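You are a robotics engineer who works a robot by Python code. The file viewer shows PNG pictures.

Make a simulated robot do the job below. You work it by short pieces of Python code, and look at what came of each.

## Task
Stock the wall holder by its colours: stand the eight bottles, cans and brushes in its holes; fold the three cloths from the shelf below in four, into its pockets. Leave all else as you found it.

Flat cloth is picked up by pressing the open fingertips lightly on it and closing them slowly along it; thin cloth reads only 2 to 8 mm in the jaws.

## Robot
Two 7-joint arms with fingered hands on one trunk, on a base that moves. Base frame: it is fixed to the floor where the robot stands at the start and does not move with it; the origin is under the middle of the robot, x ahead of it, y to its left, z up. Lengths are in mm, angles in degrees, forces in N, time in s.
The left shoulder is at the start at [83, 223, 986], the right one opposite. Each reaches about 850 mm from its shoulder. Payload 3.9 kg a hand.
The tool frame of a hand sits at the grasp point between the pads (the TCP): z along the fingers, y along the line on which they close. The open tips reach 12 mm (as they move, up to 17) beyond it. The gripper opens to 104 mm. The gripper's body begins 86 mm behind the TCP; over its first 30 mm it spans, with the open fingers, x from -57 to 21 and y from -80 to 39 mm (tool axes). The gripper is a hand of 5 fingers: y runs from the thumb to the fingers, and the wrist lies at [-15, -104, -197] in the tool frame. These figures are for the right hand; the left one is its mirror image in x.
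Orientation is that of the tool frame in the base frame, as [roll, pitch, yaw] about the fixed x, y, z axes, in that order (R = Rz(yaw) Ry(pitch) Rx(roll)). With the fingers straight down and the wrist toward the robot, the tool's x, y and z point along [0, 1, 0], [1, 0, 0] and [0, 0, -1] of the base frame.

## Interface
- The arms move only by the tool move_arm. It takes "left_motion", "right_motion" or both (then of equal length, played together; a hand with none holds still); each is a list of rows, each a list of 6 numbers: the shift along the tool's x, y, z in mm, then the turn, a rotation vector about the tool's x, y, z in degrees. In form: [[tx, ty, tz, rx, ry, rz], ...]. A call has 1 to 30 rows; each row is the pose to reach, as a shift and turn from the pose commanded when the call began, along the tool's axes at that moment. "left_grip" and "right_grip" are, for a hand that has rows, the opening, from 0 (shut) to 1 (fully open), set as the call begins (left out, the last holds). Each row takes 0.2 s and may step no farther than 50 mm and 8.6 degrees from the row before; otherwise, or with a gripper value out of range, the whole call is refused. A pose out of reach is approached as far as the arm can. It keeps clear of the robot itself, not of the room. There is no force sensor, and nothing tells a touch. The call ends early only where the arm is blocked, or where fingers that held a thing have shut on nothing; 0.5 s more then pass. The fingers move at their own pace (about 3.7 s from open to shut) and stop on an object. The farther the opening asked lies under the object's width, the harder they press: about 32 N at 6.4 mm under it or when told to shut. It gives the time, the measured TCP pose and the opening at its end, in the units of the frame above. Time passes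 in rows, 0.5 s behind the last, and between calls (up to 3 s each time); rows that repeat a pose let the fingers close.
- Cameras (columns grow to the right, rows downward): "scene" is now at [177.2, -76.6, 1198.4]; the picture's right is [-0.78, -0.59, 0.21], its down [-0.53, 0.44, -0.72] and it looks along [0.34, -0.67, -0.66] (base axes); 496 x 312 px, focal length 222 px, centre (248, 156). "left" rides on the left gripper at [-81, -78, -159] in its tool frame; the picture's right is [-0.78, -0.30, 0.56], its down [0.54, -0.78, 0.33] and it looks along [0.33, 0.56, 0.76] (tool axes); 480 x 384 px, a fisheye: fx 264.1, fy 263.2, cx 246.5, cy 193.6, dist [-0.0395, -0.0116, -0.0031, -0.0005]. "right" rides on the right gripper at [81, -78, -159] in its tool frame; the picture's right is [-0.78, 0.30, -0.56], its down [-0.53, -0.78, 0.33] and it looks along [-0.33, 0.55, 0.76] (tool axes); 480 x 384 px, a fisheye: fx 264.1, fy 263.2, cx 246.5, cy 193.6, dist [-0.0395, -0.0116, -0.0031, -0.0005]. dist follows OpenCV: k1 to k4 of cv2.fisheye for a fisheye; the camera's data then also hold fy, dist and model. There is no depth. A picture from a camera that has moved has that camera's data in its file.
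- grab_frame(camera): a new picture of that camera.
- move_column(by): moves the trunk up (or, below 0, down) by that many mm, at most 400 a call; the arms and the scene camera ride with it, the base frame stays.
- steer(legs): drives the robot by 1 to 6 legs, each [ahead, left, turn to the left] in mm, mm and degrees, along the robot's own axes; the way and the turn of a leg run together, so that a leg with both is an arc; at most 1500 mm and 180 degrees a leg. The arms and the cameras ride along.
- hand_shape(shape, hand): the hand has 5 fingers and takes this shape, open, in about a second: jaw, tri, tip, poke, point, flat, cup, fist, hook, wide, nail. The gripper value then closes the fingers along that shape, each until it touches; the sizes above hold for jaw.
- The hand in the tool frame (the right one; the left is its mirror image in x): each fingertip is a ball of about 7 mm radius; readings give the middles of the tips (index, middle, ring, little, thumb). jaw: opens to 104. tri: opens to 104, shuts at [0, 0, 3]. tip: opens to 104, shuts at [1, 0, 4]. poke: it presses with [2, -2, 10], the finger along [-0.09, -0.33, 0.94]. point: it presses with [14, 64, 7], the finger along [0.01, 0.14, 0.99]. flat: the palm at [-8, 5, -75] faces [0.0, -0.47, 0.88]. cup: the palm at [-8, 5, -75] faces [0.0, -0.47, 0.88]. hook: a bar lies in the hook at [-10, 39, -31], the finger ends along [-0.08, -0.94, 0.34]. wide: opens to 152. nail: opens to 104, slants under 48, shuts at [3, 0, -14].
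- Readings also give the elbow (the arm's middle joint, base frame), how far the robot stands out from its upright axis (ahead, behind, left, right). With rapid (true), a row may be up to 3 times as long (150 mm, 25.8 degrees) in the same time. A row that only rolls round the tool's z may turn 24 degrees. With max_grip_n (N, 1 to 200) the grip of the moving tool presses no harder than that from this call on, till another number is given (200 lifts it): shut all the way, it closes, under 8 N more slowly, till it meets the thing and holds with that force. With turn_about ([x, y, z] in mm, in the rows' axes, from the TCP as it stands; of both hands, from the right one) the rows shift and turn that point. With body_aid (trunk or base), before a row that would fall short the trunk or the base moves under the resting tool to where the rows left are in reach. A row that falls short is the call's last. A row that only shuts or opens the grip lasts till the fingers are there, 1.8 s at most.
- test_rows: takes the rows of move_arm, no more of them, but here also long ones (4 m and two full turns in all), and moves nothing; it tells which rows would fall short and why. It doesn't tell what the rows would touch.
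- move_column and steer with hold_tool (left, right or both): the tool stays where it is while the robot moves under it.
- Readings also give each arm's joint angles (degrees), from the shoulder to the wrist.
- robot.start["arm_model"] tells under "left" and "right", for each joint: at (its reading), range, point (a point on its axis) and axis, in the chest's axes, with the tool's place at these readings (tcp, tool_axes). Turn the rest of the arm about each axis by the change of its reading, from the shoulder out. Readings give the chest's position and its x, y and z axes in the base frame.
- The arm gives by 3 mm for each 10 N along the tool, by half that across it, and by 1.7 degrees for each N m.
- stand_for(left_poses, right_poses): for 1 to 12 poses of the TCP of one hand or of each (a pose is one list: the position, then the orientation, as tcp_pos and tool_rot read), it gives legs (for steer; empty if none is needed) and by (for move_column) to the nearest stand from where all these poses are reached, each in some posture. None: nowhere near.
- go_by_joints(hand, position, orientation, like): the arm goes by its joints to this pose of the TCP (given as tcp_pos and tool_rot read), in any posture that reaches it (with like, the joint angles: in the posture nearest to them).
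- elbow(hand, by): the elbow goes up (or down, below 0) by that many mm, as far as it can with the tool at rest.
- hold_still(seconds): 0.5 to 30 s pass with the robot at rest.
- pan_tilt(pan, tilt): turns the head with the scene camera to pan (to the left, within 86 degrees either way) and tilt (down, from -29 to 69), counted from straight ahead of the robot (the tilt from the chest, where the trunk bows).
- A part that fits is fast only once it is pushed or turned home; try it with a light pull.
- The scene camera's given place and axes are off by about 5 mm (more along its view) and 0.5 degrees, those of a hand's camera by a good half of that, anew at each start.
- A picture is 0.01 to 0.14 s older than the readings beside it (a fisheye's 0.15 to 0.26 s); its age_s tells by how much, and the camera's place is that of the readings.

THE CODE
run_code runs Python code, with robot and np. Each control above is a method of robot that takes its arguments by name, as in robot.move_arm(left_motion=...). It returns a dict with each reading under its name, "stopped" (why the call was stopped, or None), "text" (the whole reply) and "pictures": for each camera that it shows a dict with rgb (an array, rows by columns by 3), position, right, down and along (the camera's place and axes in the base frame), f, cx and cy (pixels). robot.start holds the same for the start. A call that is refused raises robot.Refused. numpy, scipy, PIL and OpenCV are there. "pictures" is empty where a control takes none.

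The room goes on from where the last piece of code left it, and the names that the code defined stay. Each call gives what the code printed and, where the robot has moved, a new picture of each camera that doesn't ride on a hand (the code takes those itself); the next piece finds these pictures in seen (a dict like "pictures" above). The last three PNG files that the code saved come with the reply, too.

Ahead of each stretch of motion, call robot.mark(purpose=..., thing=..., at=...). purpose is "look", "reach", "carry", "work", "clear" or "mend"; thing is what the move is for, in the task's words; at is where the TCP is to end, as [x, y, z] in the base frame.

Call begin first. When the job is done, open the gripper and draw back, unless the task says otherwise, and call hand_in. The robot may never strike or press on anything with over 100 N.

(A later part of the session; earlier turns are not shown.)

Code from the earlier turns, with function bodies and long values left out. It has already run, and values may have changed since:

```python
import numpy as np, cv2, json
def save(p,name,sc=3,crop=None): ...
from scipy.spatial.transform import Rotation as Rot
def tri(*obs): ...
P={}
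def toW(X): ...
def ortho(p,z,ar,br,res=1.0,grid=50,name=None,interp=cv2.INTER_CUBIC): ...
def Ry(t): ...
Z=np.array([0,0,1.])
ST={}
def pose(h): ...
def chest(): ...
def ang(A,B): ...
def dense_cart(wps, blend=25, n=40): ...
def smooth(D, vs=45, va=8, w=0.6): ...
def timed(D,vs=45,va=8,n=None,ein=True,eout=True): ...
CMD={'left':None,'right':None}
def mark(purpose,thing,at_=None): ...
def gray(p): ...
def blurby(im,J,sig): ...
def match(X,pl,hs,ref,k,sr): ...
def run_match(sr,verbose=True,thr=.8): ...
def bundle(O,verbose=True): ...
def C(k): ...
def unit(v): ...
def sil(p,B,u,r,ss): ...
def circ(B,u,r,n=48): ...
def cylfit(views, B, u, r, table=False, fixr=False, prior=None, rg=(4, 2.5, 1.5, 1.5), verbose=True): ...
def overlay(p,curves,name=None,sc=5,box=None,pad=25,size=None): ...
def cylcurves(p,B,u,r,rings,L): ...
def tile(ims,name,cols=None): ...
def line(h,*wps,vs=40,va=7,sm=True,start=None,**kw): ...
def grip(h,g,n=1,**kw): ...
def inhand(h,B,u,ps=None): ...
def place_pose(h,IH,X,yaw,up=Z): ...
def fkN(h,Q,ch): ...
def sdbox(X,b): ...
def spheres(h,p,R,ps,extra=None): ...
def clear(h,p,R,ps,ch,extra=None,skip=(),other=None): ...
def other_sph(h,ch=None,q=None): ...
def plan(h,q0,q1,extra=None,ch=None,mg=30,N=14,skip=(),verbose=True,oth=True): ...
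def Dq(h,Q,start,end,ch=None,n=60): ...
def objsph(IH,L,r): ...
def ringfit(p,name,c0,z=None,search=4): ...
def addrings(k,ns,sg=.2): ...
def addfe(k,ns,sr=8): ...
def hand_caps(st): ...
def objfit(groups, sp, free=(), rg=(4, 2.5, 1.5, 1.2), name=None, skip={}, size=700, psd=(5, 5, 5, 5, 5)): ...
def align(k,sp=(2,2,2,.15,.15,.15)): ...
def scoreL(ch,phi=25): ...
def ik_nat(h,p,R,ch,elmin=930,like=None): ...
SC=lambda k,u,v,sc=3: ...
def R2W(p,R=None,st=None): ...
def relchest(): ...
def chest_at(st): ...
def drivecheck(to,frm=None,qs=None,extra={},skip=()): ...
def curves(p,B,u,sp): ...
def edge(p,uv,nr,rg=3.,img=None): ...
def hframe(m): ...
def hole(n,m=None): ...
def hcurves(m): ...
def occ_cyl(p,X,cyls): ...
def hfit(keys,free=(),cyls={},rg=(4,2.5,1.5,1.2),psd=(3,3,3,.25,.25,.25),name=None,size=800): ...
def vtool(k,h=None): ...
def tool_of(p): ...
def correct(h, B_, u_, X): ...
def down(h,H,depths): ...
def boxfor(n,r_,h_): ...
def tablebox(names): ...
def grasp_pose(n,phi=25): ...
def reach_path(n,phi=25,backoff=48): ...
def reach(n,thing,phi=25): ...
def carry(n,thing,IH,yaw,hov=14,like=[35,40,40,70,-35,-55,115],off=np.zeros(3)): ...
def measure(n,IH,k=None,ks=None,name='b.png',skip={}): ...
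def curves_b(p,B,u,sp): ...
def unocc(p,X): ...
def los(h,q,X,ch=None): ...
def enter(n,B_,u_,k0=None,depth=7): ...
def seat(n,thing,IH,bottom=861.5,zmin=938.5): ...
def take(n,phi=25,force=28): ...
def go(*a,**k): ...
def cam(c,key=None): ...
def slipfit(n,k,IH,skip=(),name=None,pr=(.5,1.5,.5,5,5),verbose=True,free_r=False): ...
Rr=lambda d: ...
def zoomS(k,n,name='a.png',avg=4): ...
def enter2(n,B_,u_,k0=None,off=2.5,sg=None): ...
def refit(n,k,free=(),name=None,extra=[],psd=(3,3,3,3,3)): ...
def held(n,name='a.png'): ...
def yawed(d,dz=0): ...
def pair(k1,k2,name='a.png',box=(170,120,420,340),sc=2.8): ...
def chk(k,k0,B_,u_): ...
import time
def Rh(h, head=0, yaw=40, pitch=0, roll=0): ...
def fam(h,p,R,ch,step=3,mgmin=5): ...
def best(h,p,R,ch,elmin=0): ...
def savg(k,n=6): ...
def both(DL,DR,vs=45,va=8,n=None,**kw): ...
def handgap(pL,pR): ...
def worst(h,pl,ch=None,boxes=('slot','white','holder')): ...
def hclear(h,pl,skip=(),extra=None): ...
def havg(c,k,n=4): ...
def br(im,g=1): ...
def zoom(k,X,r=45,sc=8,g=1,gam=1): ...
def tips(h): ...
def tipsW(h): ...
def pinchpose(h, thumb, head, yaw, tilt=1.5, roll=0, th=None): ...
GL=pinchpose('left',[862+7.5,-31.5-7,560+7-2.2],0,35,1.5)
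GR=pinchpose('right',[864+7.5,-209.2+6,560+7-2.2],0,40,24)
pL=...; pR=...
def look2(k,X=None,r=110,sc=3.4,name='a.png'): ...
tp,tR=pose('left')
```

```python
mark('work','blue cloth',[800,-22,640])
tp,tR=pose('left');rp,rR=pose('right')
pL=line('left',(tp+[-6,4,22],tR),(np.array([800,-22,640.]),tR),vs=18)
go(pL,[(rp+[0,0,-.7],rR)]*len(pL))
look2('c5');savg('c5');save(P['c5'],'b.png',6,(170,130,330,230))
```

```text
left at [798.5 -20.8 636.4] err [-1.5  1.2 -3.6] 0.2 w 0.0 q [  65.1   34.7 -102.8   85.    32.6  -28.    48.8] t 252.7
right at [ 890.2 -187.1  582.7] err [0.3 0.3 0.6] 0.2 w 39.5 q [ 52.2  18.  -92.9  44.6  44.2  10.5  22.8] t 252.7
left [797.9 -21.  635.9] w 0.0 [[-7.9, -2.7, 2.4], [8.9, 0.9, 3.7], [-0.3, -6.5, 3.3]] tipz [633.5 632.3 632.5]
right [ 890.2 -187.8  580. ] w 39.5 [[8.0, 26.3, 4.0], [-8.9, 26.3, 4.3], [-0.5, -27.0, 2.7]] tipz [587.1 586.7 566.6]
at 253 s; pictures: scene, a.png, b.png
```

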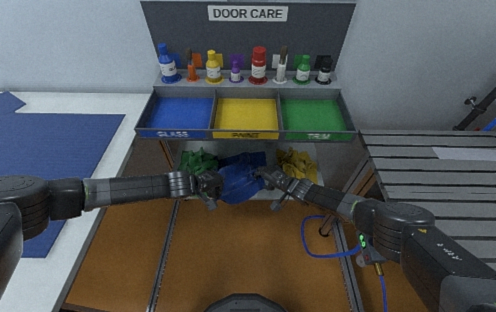

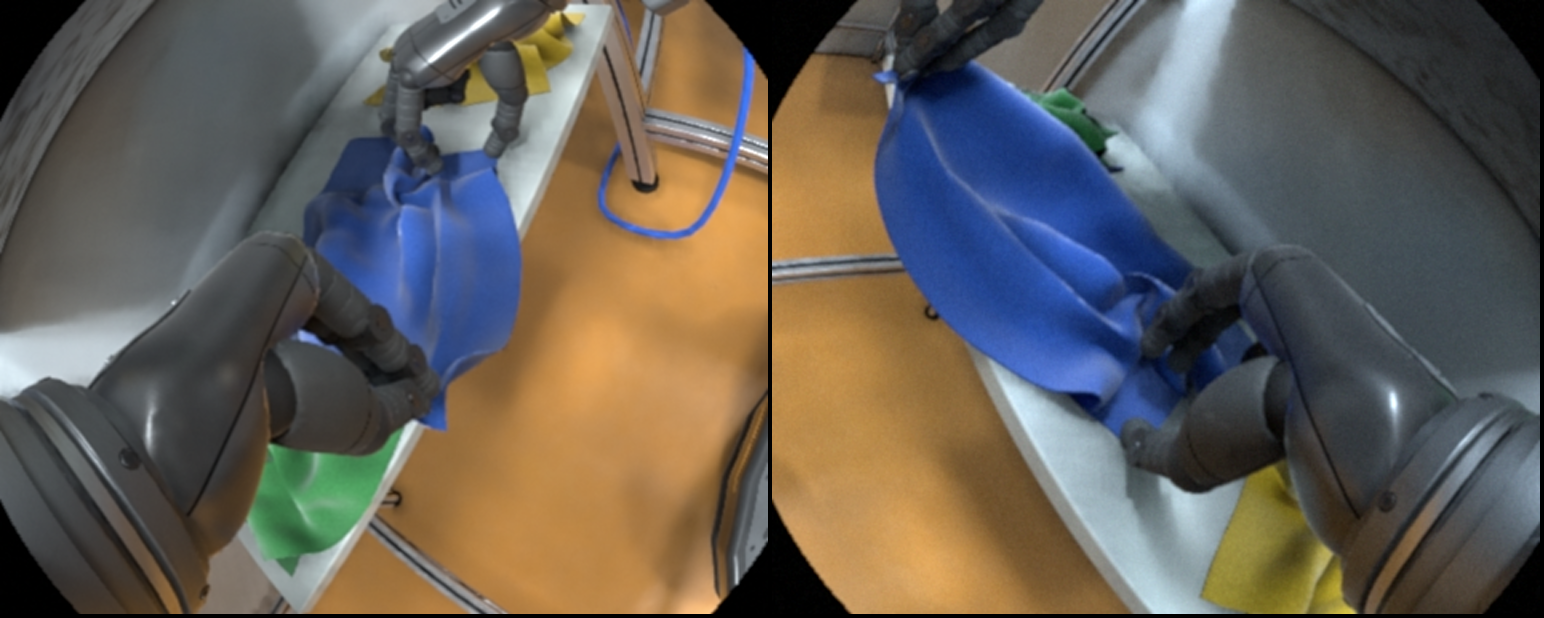

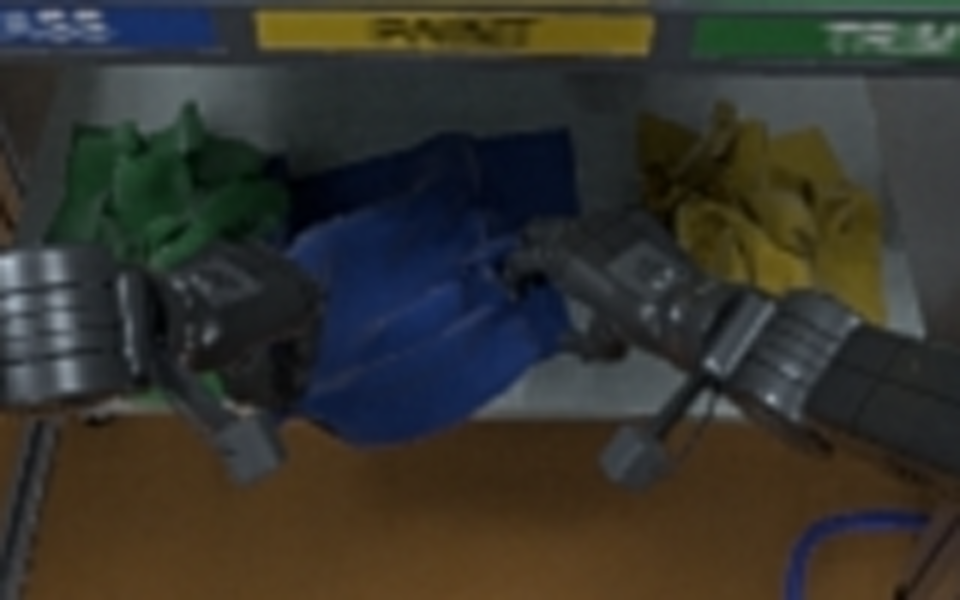

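```python
tp,tR=pose('left');rp,rR=pose('right')
pL=line('left',(np.array([778,-2,642.]),tR),vs=12)
go(pL,[(rp,rR)]*len(pL))
look2('c6');savg('c6');save(P['c6'],'b.png',6,(170,130,330,230));print(chest()[0])
tile([br(ortho(C(k),562,(810,990),(-260,-80),res=.3,grid=20),g) for k,g in(('lc6',1),('rc6',1.6))],'c.png',2)
```

```text
left at [778.8  -1.8 642.1] err [0.8 0.2 0.1] 0.1 w 0.0 q [  64.    39.6 -101.8   90.6   30.2  -29.    49.5] t 255.2
right at [ 890.9 -185.9  583.2] err [0.7 1.9 3.2] 0.2 w 37.7 q [ 52.2  17.8 -92.9  44.3  44.2  10.9  22.8] t 255.2
left [778.3  -1.9 642.3] w 0.0 [[-7.9, -2.7, 2.4], [8.9, 0.9, 3.7], [-0.3, -6.5, 3.3]] tipz [639.8 638.6 638.8]
right [ 891.  -186.1  582.7] w 37.7 [[8.8, 25.8, 4.3], [-8.9, 26.3, 4.3], [-0.4, -25.9, 3.3]] tipz [589.4 589.4 569. ]
[ 290.2 -127.7 1132.3]
at 255 s; pictures: scene, a.png, b.png, c.png
```

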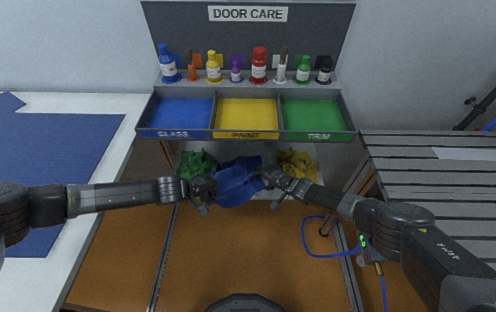

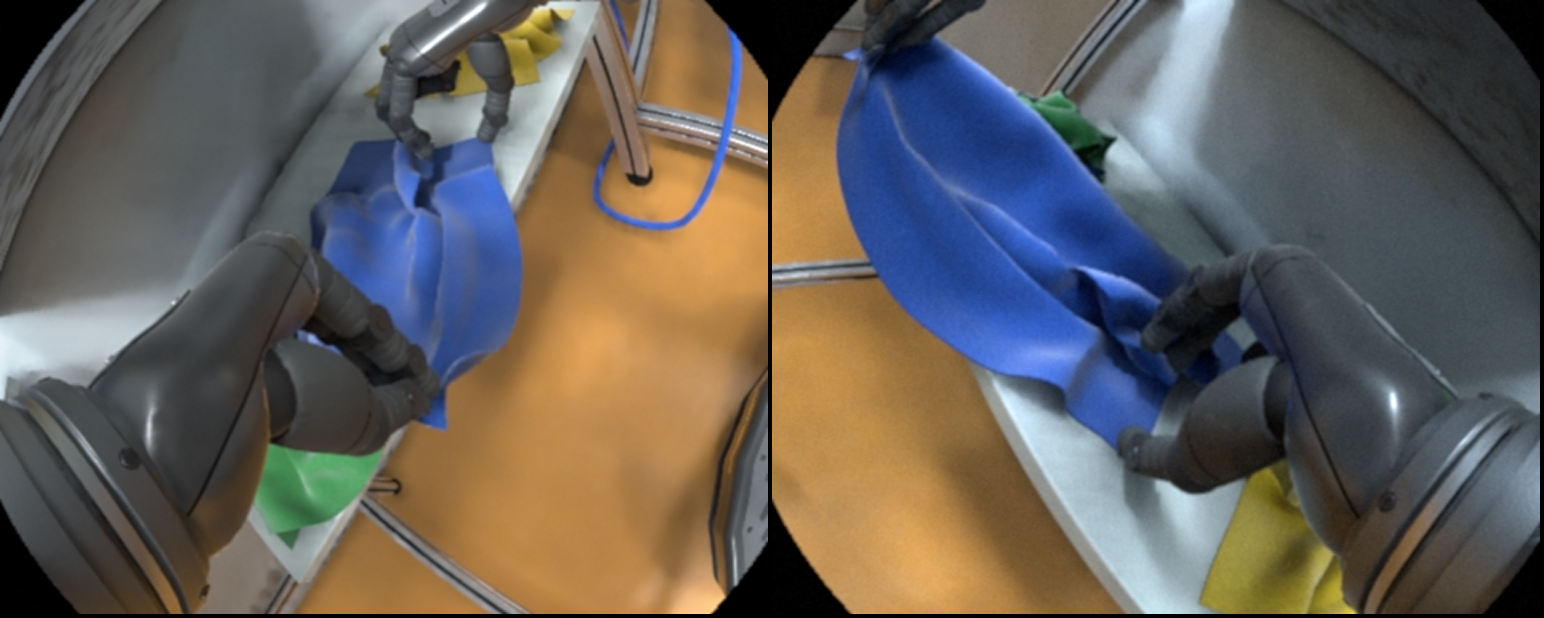

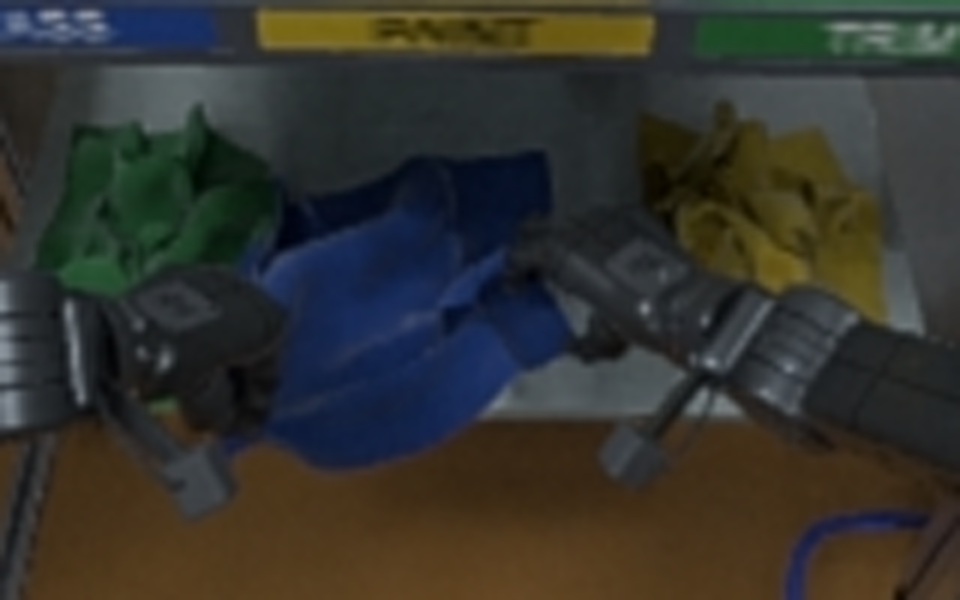

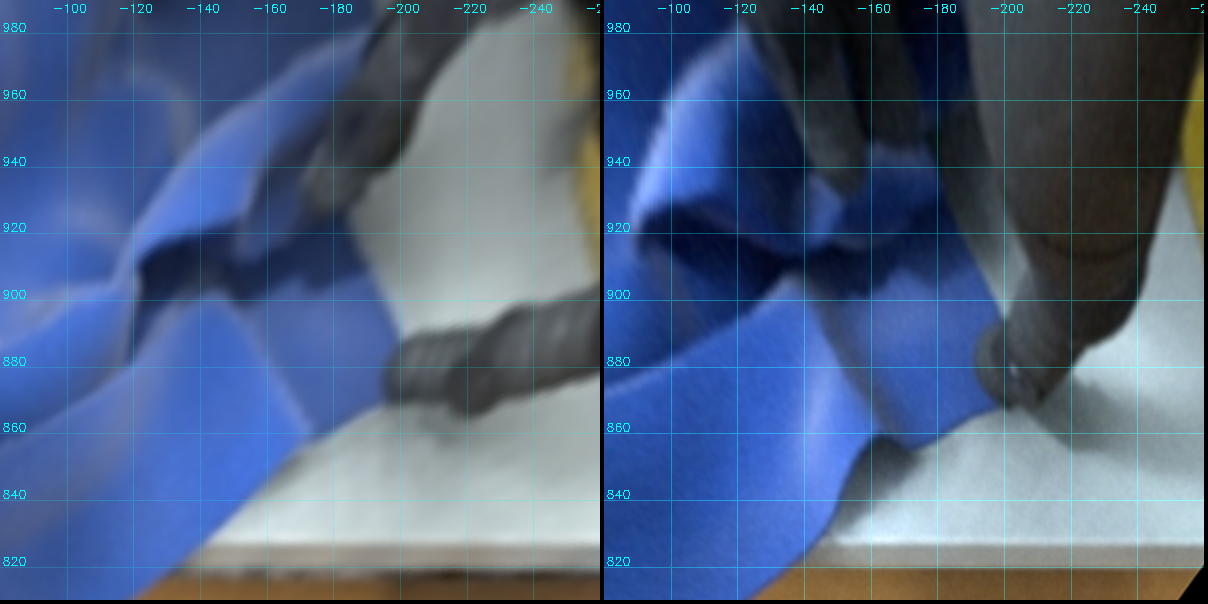

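```python
thw=tipsW('right')[2];print(thw,tipsW('right'))
th30=np.array([0,-22.6,3.]);T30=np.array([[8.5,22.3,4.1],[-8.9,22.3,4.3],th30])
def rolled(h,thumb,head,yaw,tilt,lean,th):
    # lean>0: wrist leans toward the thumb/index (camera) side
    R=Rh(h,head,yaw);s=1 if h=='right' else -1;ey=R[:,1]
    R=Rot.from_rotvec(unit(np.cross(ey,Z))*np.radians(tilt)).as_matrix()@R@Ry(np.radians(-s*lean));return np.array(thumb,float)-R@th,R
for yaw,lean in((55,4),(58,5),(62,6)):
    G=rolled('right',[thw[0]+.5,thw[1]+1,566.5],0,yaw,1.5,lean,th30);print(yaw,G[0],G[0]+T30@G[1].T,hclear('right',[G],skip=('shelf',)),G[0]+G[1]@[-15,-104,-197],best('right',*G,chest())[:2])
G=rolled('right',[thw[0]+.5,thw[1]+1,566.5],0,58,1.5,5,th30)
rp,rR=pose('right');th0=tips('right')[2];r_=Rot.from_matrix(rR.T@G[1]).as_rotvec();pR=[]
Gm=rolled('right',thw,0,58,22,5,th30)
D=smooth(dense_cart([(thw+[0,0,-2.5],rR),(thw+[.3,.5,-2.5],Gm[1]),(np.array([thw[0]+.5,thw[1]+1,566.5]),G[1])]),20,5,w=1.)
pR=[(p-R@(th0+(th30-th0)*min(1,(i+1)/3)),R) for i,(p,R) in enumerate(timed(D,20,5.5))];print(len(pR));go(right=pR,test=True)
```

```text
[ 874.2 -200.8  569. ] [[ 904.6 -163.1  589.4]
 [ 916.4 -176.3  589.4]
 [ 874.2 -200.8  569. ]]
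55 [ 887.5 -181.2  570.1] [[ 893.6 -158.2  566. ]
 [ 907.8 -168.1  567. ]
 [ 874.7 -199.8  566.5]] [25] [ 825.9 -271.3  764.9] (np.float64(27.035990476718453), array([ 49.5,   4.3, -52.4,  29. ,  73.6, -34.2, -57.6]))
58 [ 886.4 -180.6  570.1] [[ 891.4 -157.2  565.8]
 [ 906.1 -166.5  567.2]
 [ 874.7 -199.8  566.5]] [25] [ 826.7 -271.9  764.8] (np.float64(26.435375125850243), array([ 49.7,   4.1, -52.4,  28.4,  75.4, -35. , -62.2]))
62 [ 885.  -179.8  570.1] [[ 888.5 -156.2  565.7]
 [ 903.7 -164.4  567.3]
 [ 874.7 -199.8  566.5]] [24] [ 828.8 -273.5  764.8] (np.float64(24.87250985305282), array([ 49.2,   2.8, -46.4,  26.9,  73. , -37.8, -69.5]))
9
every row is in reach
right fingertips at the last pose, as now bent (base frame): [[783.0, -452.0, 561.0], [794.0, -466.0, 562.0], [774.0, -495.0, 622.0], [780.0, -505.0, 630.0], [748.0, -491.0, 561.0]]
at 255 s; pictures: scene
```

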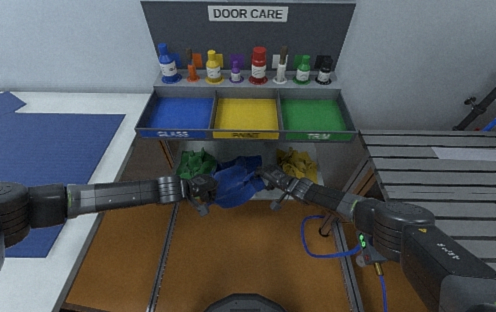

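```python
import re,json
def _tt(rows):
    t=robot.test_rows(**{h+'_motion':[r] for h,r in rows.items()})['text'];o={}
    for h in rows:
        m=re.search(h+r' fingertips at the last pose[^:]*: (\[\[.*?\]\])',t);o[h]=toW(np.array(json.loads(m.group(1))))
    return o
def cmdposes(hs):
    A=[_tt({h:r for h in hs}) for r in([0]*6,[1500,0,0,0,0,0],[0,1500,0,0,0,0])];o={}
    for h in hs:
        ex=(A[1][h]-A[0][h]).mean(0);ey=(A[2][h]-A[0][h]).mean(0);M=np.stack([unit(ex),unit(ey),unit(np.cross(ex,ey))],1);U,_,V=np.linalg.svd(M);R=U@V
        o[h]=(A[0][h].mean(0)-R@np.array(ST[h+'_fingertips']).mean(0),R)
    return o
t0=time.time();c=cmdposes(('left','right'));print(time.time()-t0)
for h in c:print(h,c[h][0],pose(h)[0],ang(c[h][1],pose(h)[1]),ang(c[h][1],GL[1] if h=='left' else GR[1]))
def go2(left=None,right=None,**kw):
    CMD.update(cmdposes([h for h,v in(('left',left),('right',right)) if v is not None]));return go(left,right,track=True,**kw)
go2(right=pR,test=True);
```

```text
2.7144134044647217
left [778.8  -2.  642.1] [778.3  -1.9 642.3] 0.07526092885150328 0.32358708402763176
right [ 888.3 -188.8  577.3] [ 891.  -186.1  582.7] 0.35866548995877773 0.23889997749813138
every row is in reach
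right fingertips at the last pose, as now bent (base frame): [[787.0, -450.0, 566.0], [798.0, -464.0, 568.0], [777.0, -494.0, 627.0], [783.0, -504.0, 635.0], [751.0, -489.0, 567.0]]
at 255 s; pictures: scene
```

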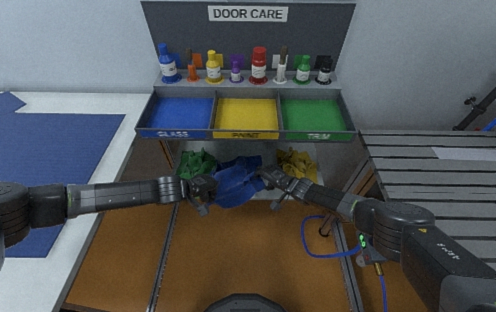

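```python
mark('reach','blue cloth',G[0]);go2(right=pR,rg=.29,max_grip_n=200);look2('c7')
tile([zoom('rc7',G[0],60,6,1.6),zoom('lc7',G[0],40,9)],'b.png',2)
```

```text
STOPPED stopped in row 4 (right hand): the held thing left the tool; the commanded pose is now the measured one
time_s: 256.8
left_tcp_pos: [731.5, -268.2, 642.0]
left_tool_rot: [178.4, 0.0, 34.7]
left_grip_width: 0.0
left_shape: tri
left_fingertips: [[-7.9, -2.7, 2.4], [8.9, 0.9, 3.7], [25.2, -5.5, -65.4], [37.5, -5.7, -70.3], [-0.3, -6.5, 3.3]]
left_joint angles: [64.0, 39.6, -101.7, 90.8, 30.0, -29.1, 49.6]
left_elbow: [619.0, 84.0, 992.0]
right_tcp_pos: [770.8, -474.4, 580.1]
right_tool_rot: [158.9, 3.6, 123.1]
right_grip_width: 32.0
right_shape: tri
right_fingertips: [[9.0, 22.2, 3.9], [-9.3, 22.1, 3.1], [-24.5, -6.8, -55.6], [-35.9, -8.3, -61.6], [0.1, -23.1, 1.6]]
right_joint angles: [60.5, 13.8, -114.7, 37.3, 37.0, 21.3, 39.0]
right_elbow: [418.0, -588.0, 943.0]
right joints allow a turn about the tool's z of: [20.0, -10.0]
trunk travel left (down, up): [-248.0, 144.0]
robot x, y, heading: [237.9, -223.2, -19.5]
stands out: [630.0, 390.0, 490.0, 360.0]
chest position: [229.9, -219.6, 1132.2]
chest axes: [[0.9393, -0.3343, -0.0771], [0.3353, 0.9421, -0.0006], [0.0729, -0.0253, 0.997]]
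head pan, tilt: [0.1, 46.0]
stopped in row 4 (right hand): the held thing left the tool; the commanded pose is now the measured one
right at [ 886.6 -182.2  580.1] err [ 0.1 -1.6 10. ] 19.9 w 32.0 q [  60.5   13.8 -114.7   37.3   37.    21.3   39. ] t 256.8
left [778.5  -2.  642.2] w 0.0 [[-7.9, -2.7, 2.4], [8.9, 0.9, 3.7], [-0.3, -6.5, 3.3]] tipz [639.8 638.6 638.8]
right [ 887.  -182.8  580.1] w 32.0 [[9.0, 22.2, 3.9], [-9.3, 22.1, 3.1], [0.1, -23.1, 1.6]] tipz [583.9 585.8 570.2]
at 257 s; pictures: scene, a.png, b.png
```

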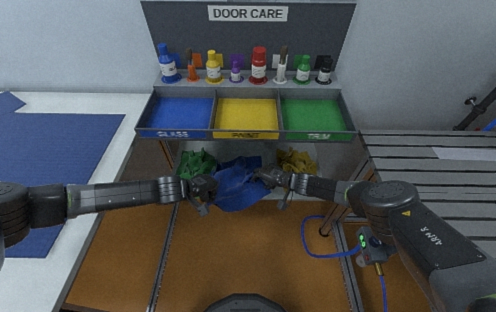

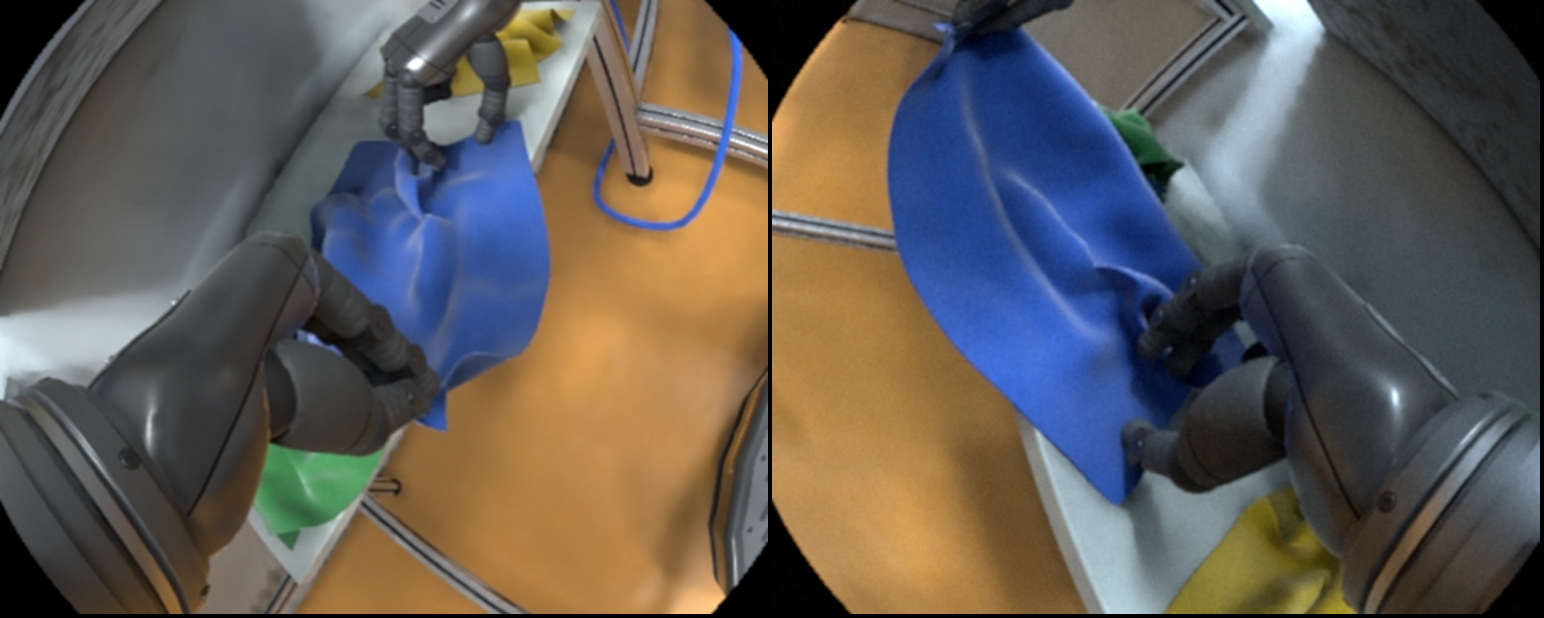

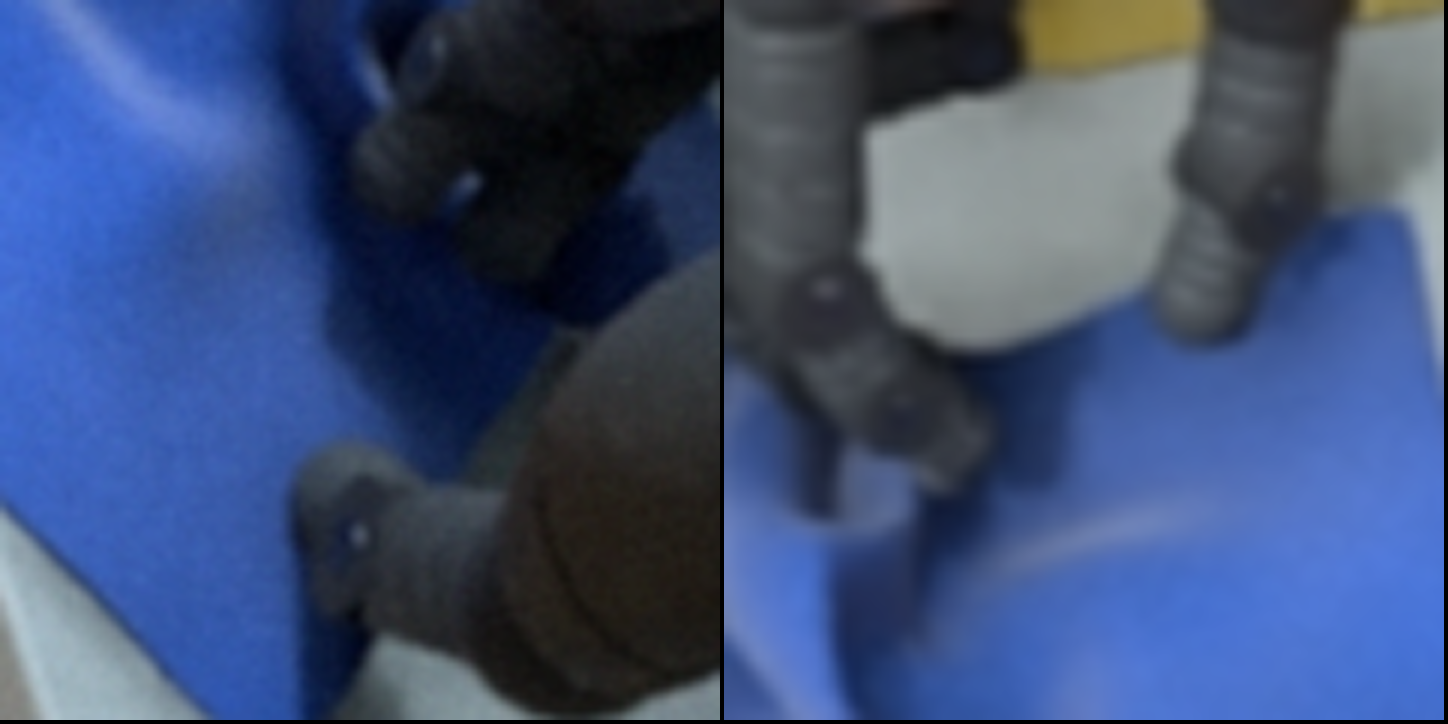

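```python
savg('c7')
tile([br(ortho(C(k),562,(790,960),(-280,-100),res=.35,grid=20),g) for k,g in(('lc7',1),('rc7',1.6),('c7',2))],'c.png',3);print(tipsW('right'))
save(P['c7'],'b.png',6,(170,130,330,230))
```

```text
[[ 892.8 -159.5  583.9]
 [ 907.2 -170.8  585.8]
 [ 874.8 -199.9  570.2]]
at 257 s; pictures: c.png, b.png
```

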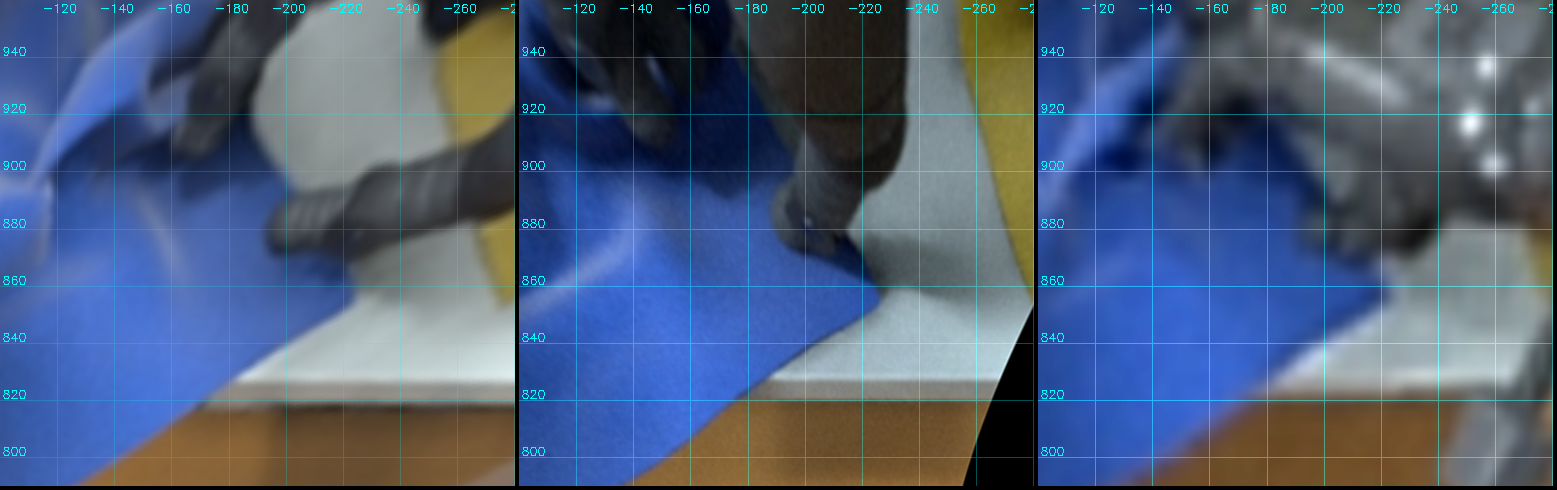

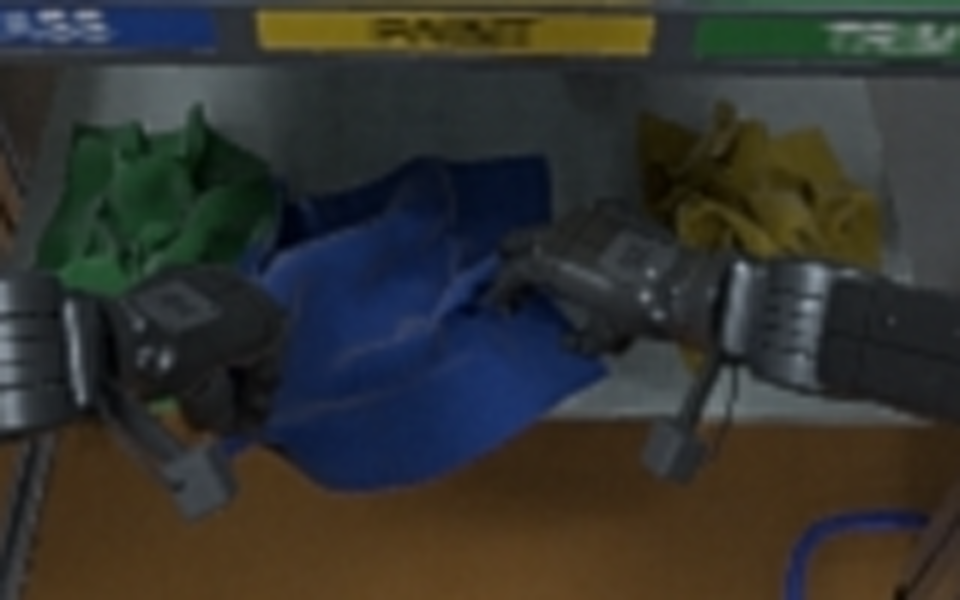

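```python
th37=np.array([0,-26,2.8])
G=rolled('right',[858.8,-217,565.8],0,66,1.5,3,th37)
rp,rR=pose('right');mid=(G[0]+[3,4,16],Rot.from_matrix([rR,G[1]]).mean([.3,.7]).as_matrix())
pR=line('right',(rp+[0,0,7],rR),mid,G,vs=14,va=6);print(len(pR),hclear('right',pR,skip=('shelf',)));r=go2(right=pR,test=True)
if r['text'].startswith('every'):
    mark('mend','blue cloth',G[0]);go2(right=pR,rg=.36);look2('c8');print(tipsW('right'))
    tile([zoom('rc8',G[0],60,6,1.6),zoom('lc8',G[0],40,9)],'b.png',2)
```

```text
7 [68 55 42 31 26 25 25]
every row is in reach
right fingertips at the last pose, as now bent (base frame): [[760.0, -457.0, 566.0], [773.0, -469.0, 567.0], [761.0, -500.0, 626.0], [767.0, -509.0, 633.0], [735.0, -495.0, 567.0]]
right at [ 870.2 -192.5  572.2] err [1.  0.8 2.9] 0.2 w 38.7 q [  70.3    3.9 -143.7   30.9   16.    26.3   78. ] t 258.9
left [778.2  -1.8 642.1] w 0.0 [[-7.9, -2.7, 2.4], [8.9, 0.9, 3.7], [-0.3, -6.5, 3.3]] tipz [639.7 638.5 638.7]
right [ 871.  -193.1  572.5] w 38.7 [[8.9, 25.7, 3.3], [-8.6, 26.1, 4.0], [1.5, -25.6, 2.6]] tipz [569.3 569.5 569.2]
[[ 873.6 -166.   569.3]
 [ 889.7 -172.8  569.5]
 [ 859.4 -215.8  569.2]]
at 259 s; pictures: scene, a.png, b.png
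```

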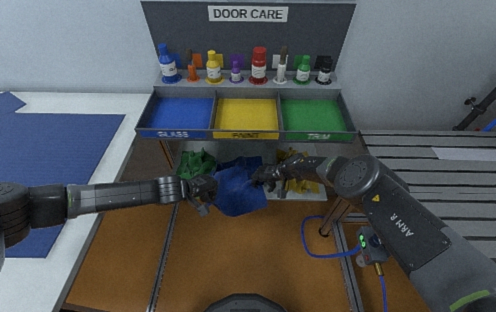

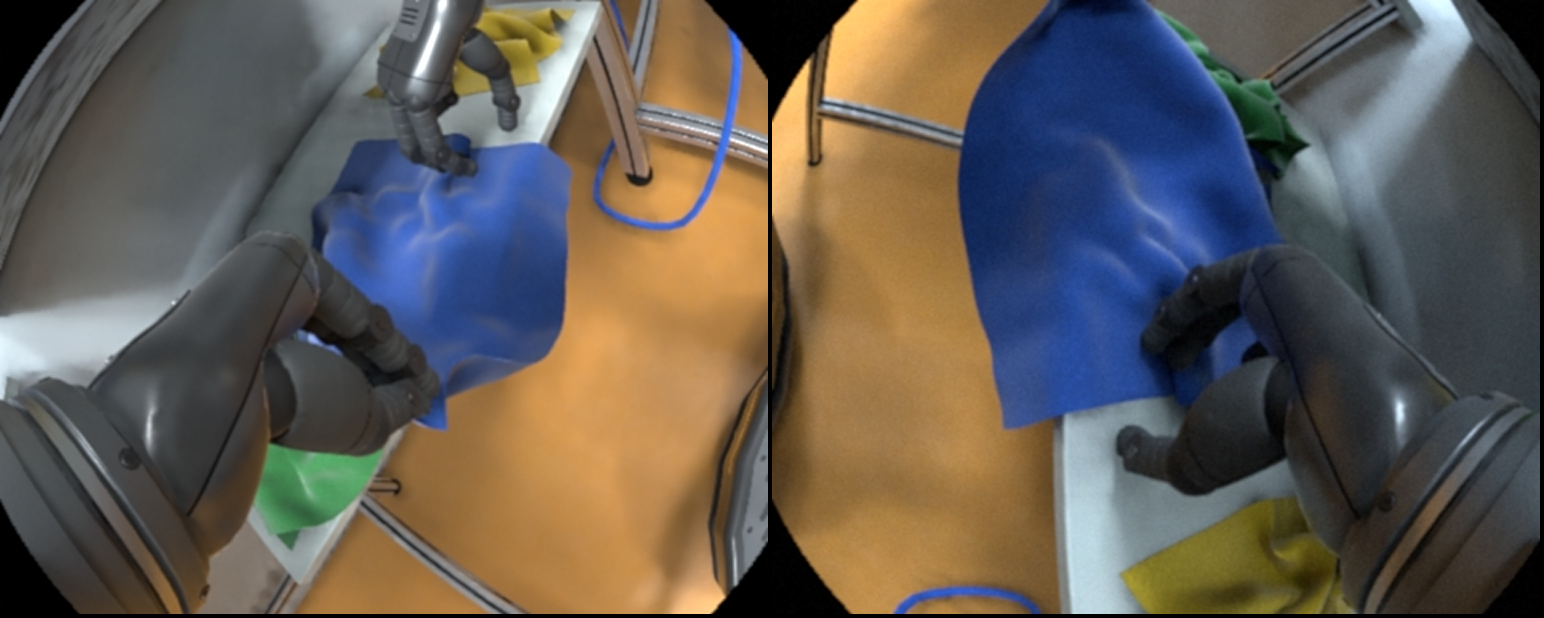

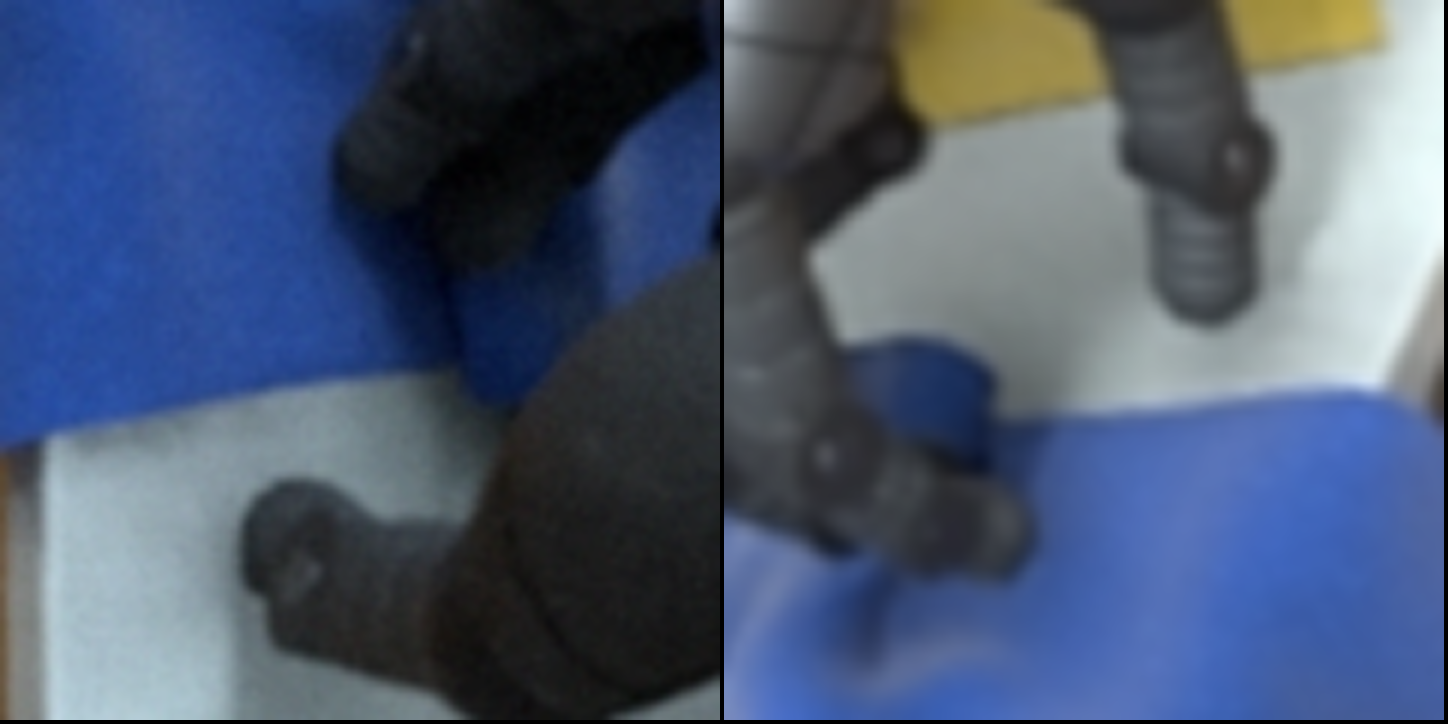

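```python
savg('c8')
tile([br(ortho(C(k),562,(760,960),(-280,-100),res=.35,grid=20),g) for k,g in(('lc8',1),('rc8',1.6),('c8',2))],'c.png',3)
save(P['c8'],'b.png',6,(170,130,330,230))
X=tri((C('rc8'),(1003-772)/1.6-.2,429/1.6-.2),(C('c8'),267.3,208.3));print(X)
```

```text
(array([ 695.8, -476.5,  499.5]), [1.7, 1.7])
at 259 s; pictures: c.png, b.png
```

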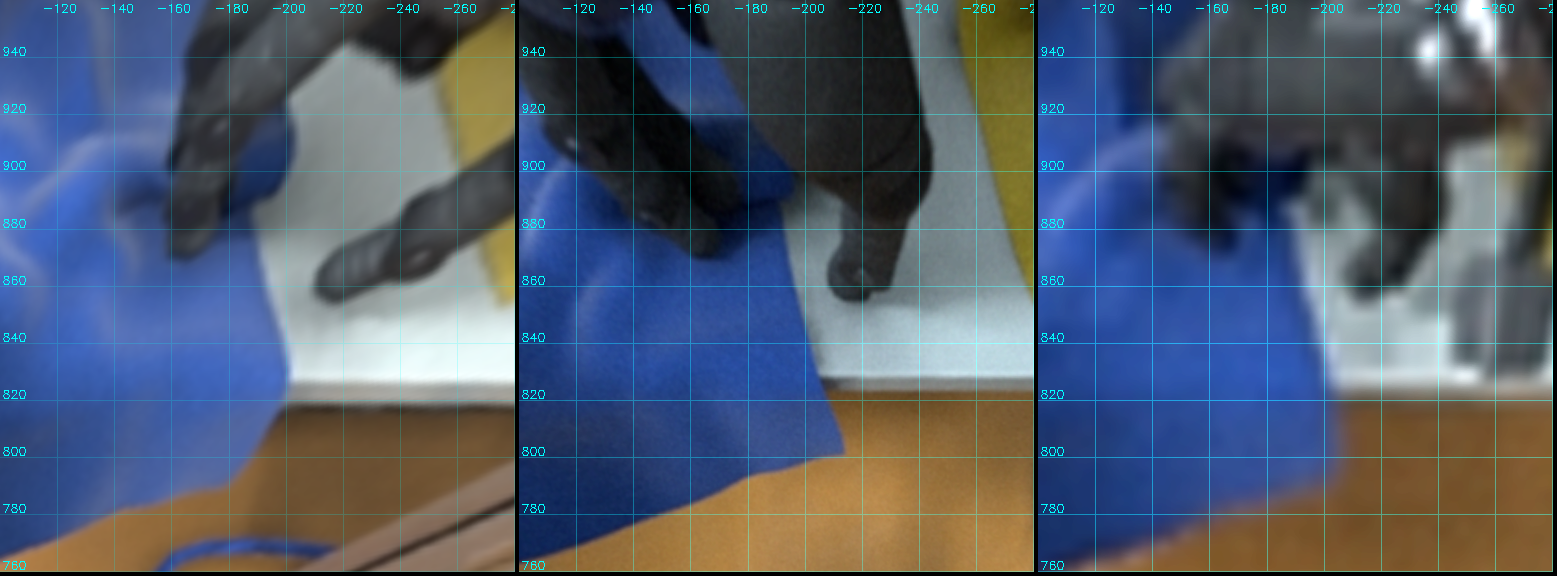

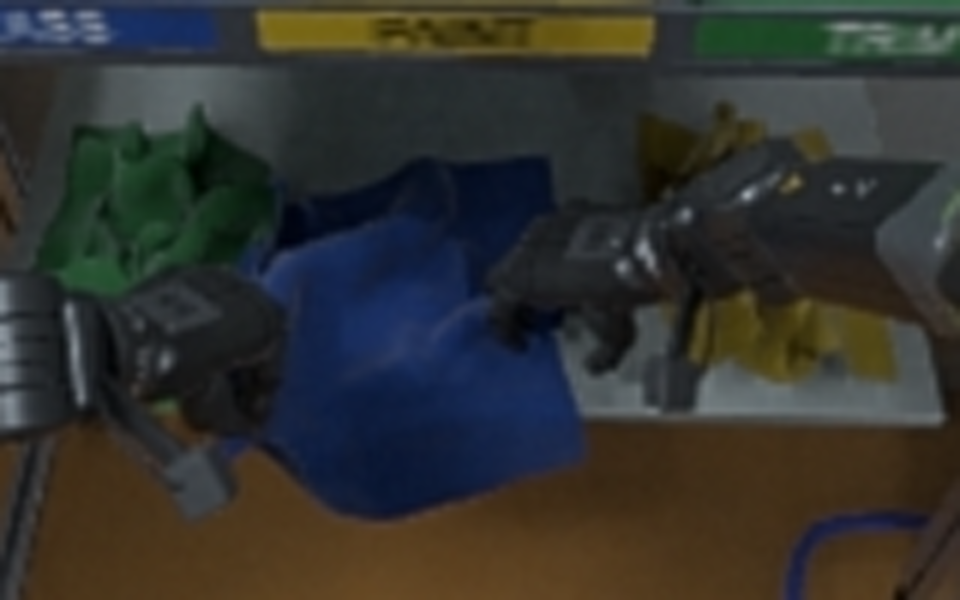

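```python
tw=tipsW('right');ti=tips('right')[0];rp,rR=pose('right');lp,lR=pose('left')
i0=np.array([tw[0][0],tw[0][1],565.8]);i1=i0+[66,-10,0]
R1=rolled('right',i1,0,64,1.5,26,ti)[1]
Rm=Rot.from_matrix([rR,R1]).mean([.5,.5]).as_matrix()
D=timed(smooth(dense_cart([(i0,rR),(i0+[18,-3,0],Rm),(i1,R1)]),10,4),10,4)
pR=[(p-R@ti,R) for p,R in D];pL=timed(dense_cart([(lp,lR),(np.array([846,-20,630.]),lR)]),n=len(pR))
print(len(pR),hclear('right',pR,skip=('shelf',)),hclear('left',pL,skip=('shelf',)),handgap(pL,pR),[round(best('right',*x,chest())[0]) for x in pR])
r=go2(pL,pR,test=True)
if r['text'].startswith('every') and handgap(pL,pR).min()>15:
    mark('mend','blue cloth',pR[-1][0]);go2(pL,pR);look2('c9');savg('c9')
    tile([br(ortho(C(k),562,(780,980),(-280,-100),res=.35,grid=20),g) for k,g in(('lc9',1),('rc9',1.6),('c9',2))],'c.png',3);print(tipsW('right'))
```

```text
10 [25 27 31 34 35 35 36 37 38 38] [89 83 76 69 62 55 49 45 42 41] [119 115 110 106 104 101  99  97  96  96] [27, 31, 35, 35, 34, 32, 29, 26, 25, 24]
every row is in reach
left fingertips at the last pose, as now bent (base frame): [[780.0, -310.0, 628.0], [796.0, -304.0, 626.0], [805.0, -288.0, 695.0], [814.0, -280.0, 700.0], [785.0, -303.0, 627.0]]
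right fingertips at the last pose, as now bent (base frame): [[823.0, -487.0, 565.0], [834.0, -498.0, 573.0], [801.0, -514.0, 632.0], [805.0, -520.0, 643.0], [790.0, -528.0, 568.0]]
left at [845.9 -20.  630.1] err [-0.1  0.   0.1] 0.1 w 0.0 q [  69.5   28.4 -108.    72.    46.6  -20.7   39.8] t 261.5
right at [ 934.4 -199.9  574.9] err [0.3 2.2 2.9] 0.6 w 36.7 q [  64.7    3.4 -125.3   27.4    2.5    6.6   63.2] t 261.5
left [845.5 -20.  630.3] w 0.0 [[-7.9, -2.7, 2.4], [8.9, 0.9, 3.7], [-0.3, -6.5, 3.3]] tipz [627.8 626.6 626.8]
right [ 935.1 -200.5  574.6] w 36.7 [[8.1, 25.7, 4.1], [-8.6, 26.1, 4.0], [-0.9, -26.8, 3.5]] tipz [568.3 575.6 571. ]
[[ 941.4 -174.7  568.3]
 [ 955.  -181.1  575.6]
 [ 925.6 -225.6  571. ]]
at 262 s; pictures: scene, a.png, c.png
```

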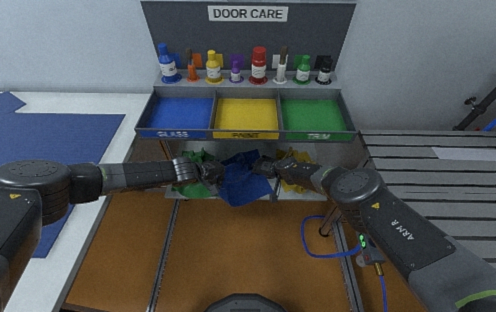

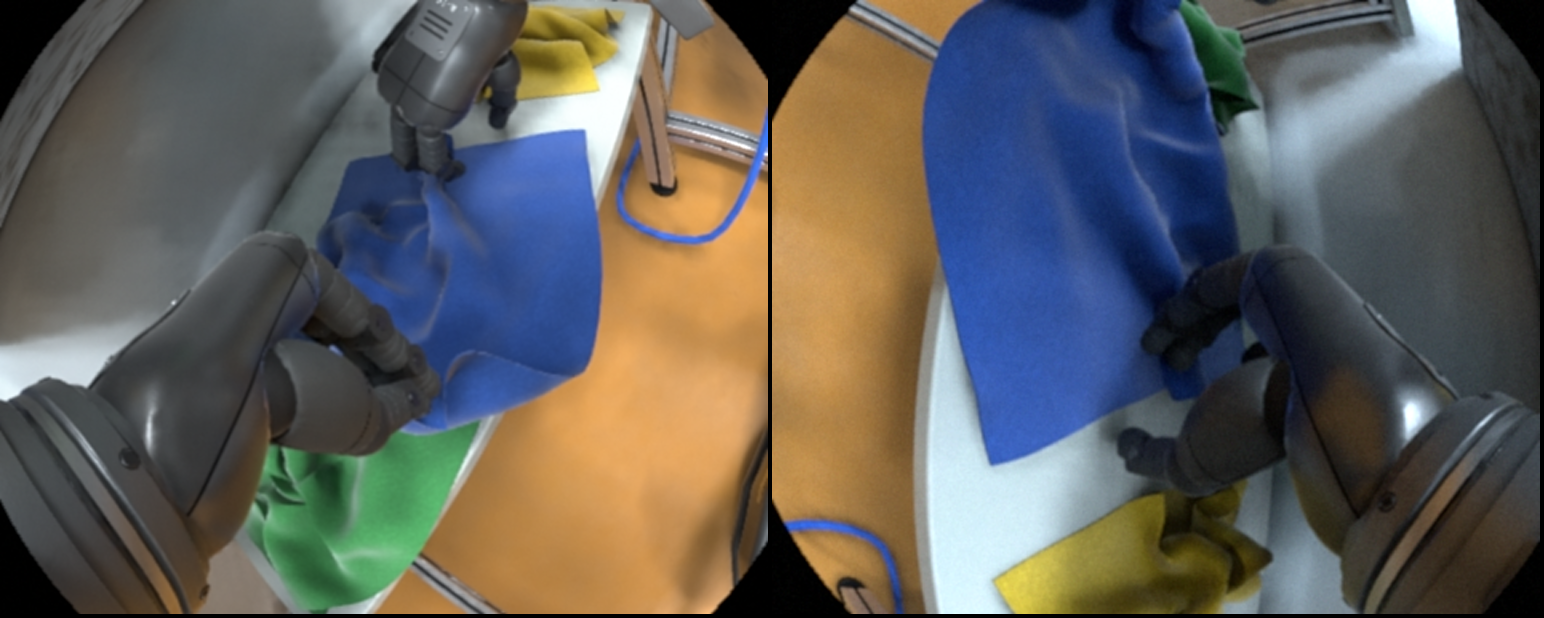

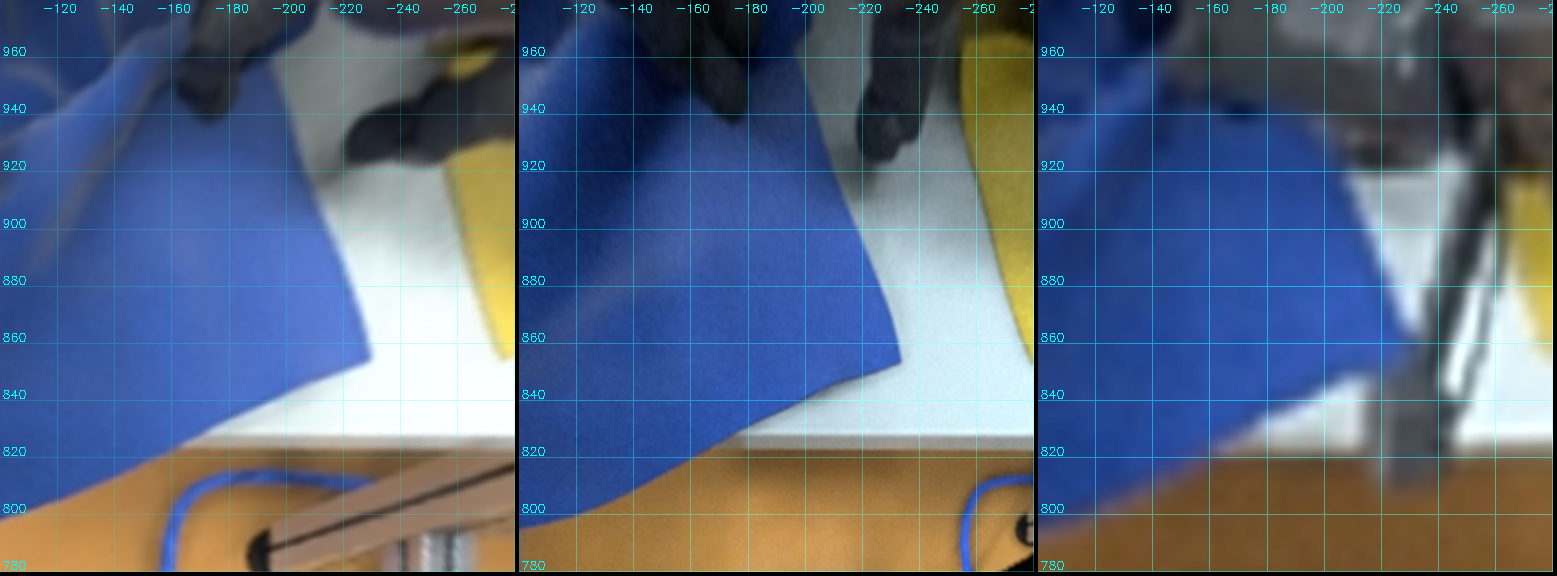

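```python
G=rolled('right',[856.7,-223.7,565.5],0,55,1.5,2,th37)
rp,rR=pose('right')
pR=line('right',(rp+[-3,0,12],rR),(G[0]+[0,0,17],G[1]),vs=20,va=6);print(len(pR),hclear('right',pR,skip=('shelf',)))
mark('reach','blue cloth',G[0]);go2(right=pR);look2('c10')
tile([br(ortho(C(k),560,(800,940),(-280,-140),res=.28,grid=20),g) for k,g in(('lc10',1),('rc10',1.6))],'c.png',3);print(tipsW('right'))
```

```text
7 [30 23 19 18 17 17 17]
right at [ 872.  -201.7  585.9] err [ 0.5  0.7 -0.1] 0.2 w 36.9 q [  74.3    9.9 -137.2   44.9    7.1   12.9   89.3] t 263.5
left [845.5 -20.7 630.4] w 0.0 [[-7.9, -2.7, 2.4], [8.9, 0.9, 3.7], [-0.3, -6.5, 3.3]] tipz [627.9 626.7 626.9]
right [ 872.3 -202.   585.8] w 36.9 [[8.4, 25.6, 4.0], [-8.6, 26.1, 4.0], [0.1, -27.9, 3.1]] tipz [582.3 582.9 581.9]
[[ 880.2 -176.2  582.3]
 [ 894.4 -185.5  582.9]
 [ 856.5 -224.9  581.9]]
at 263 s; pictures: scene, a.png, c.png
```

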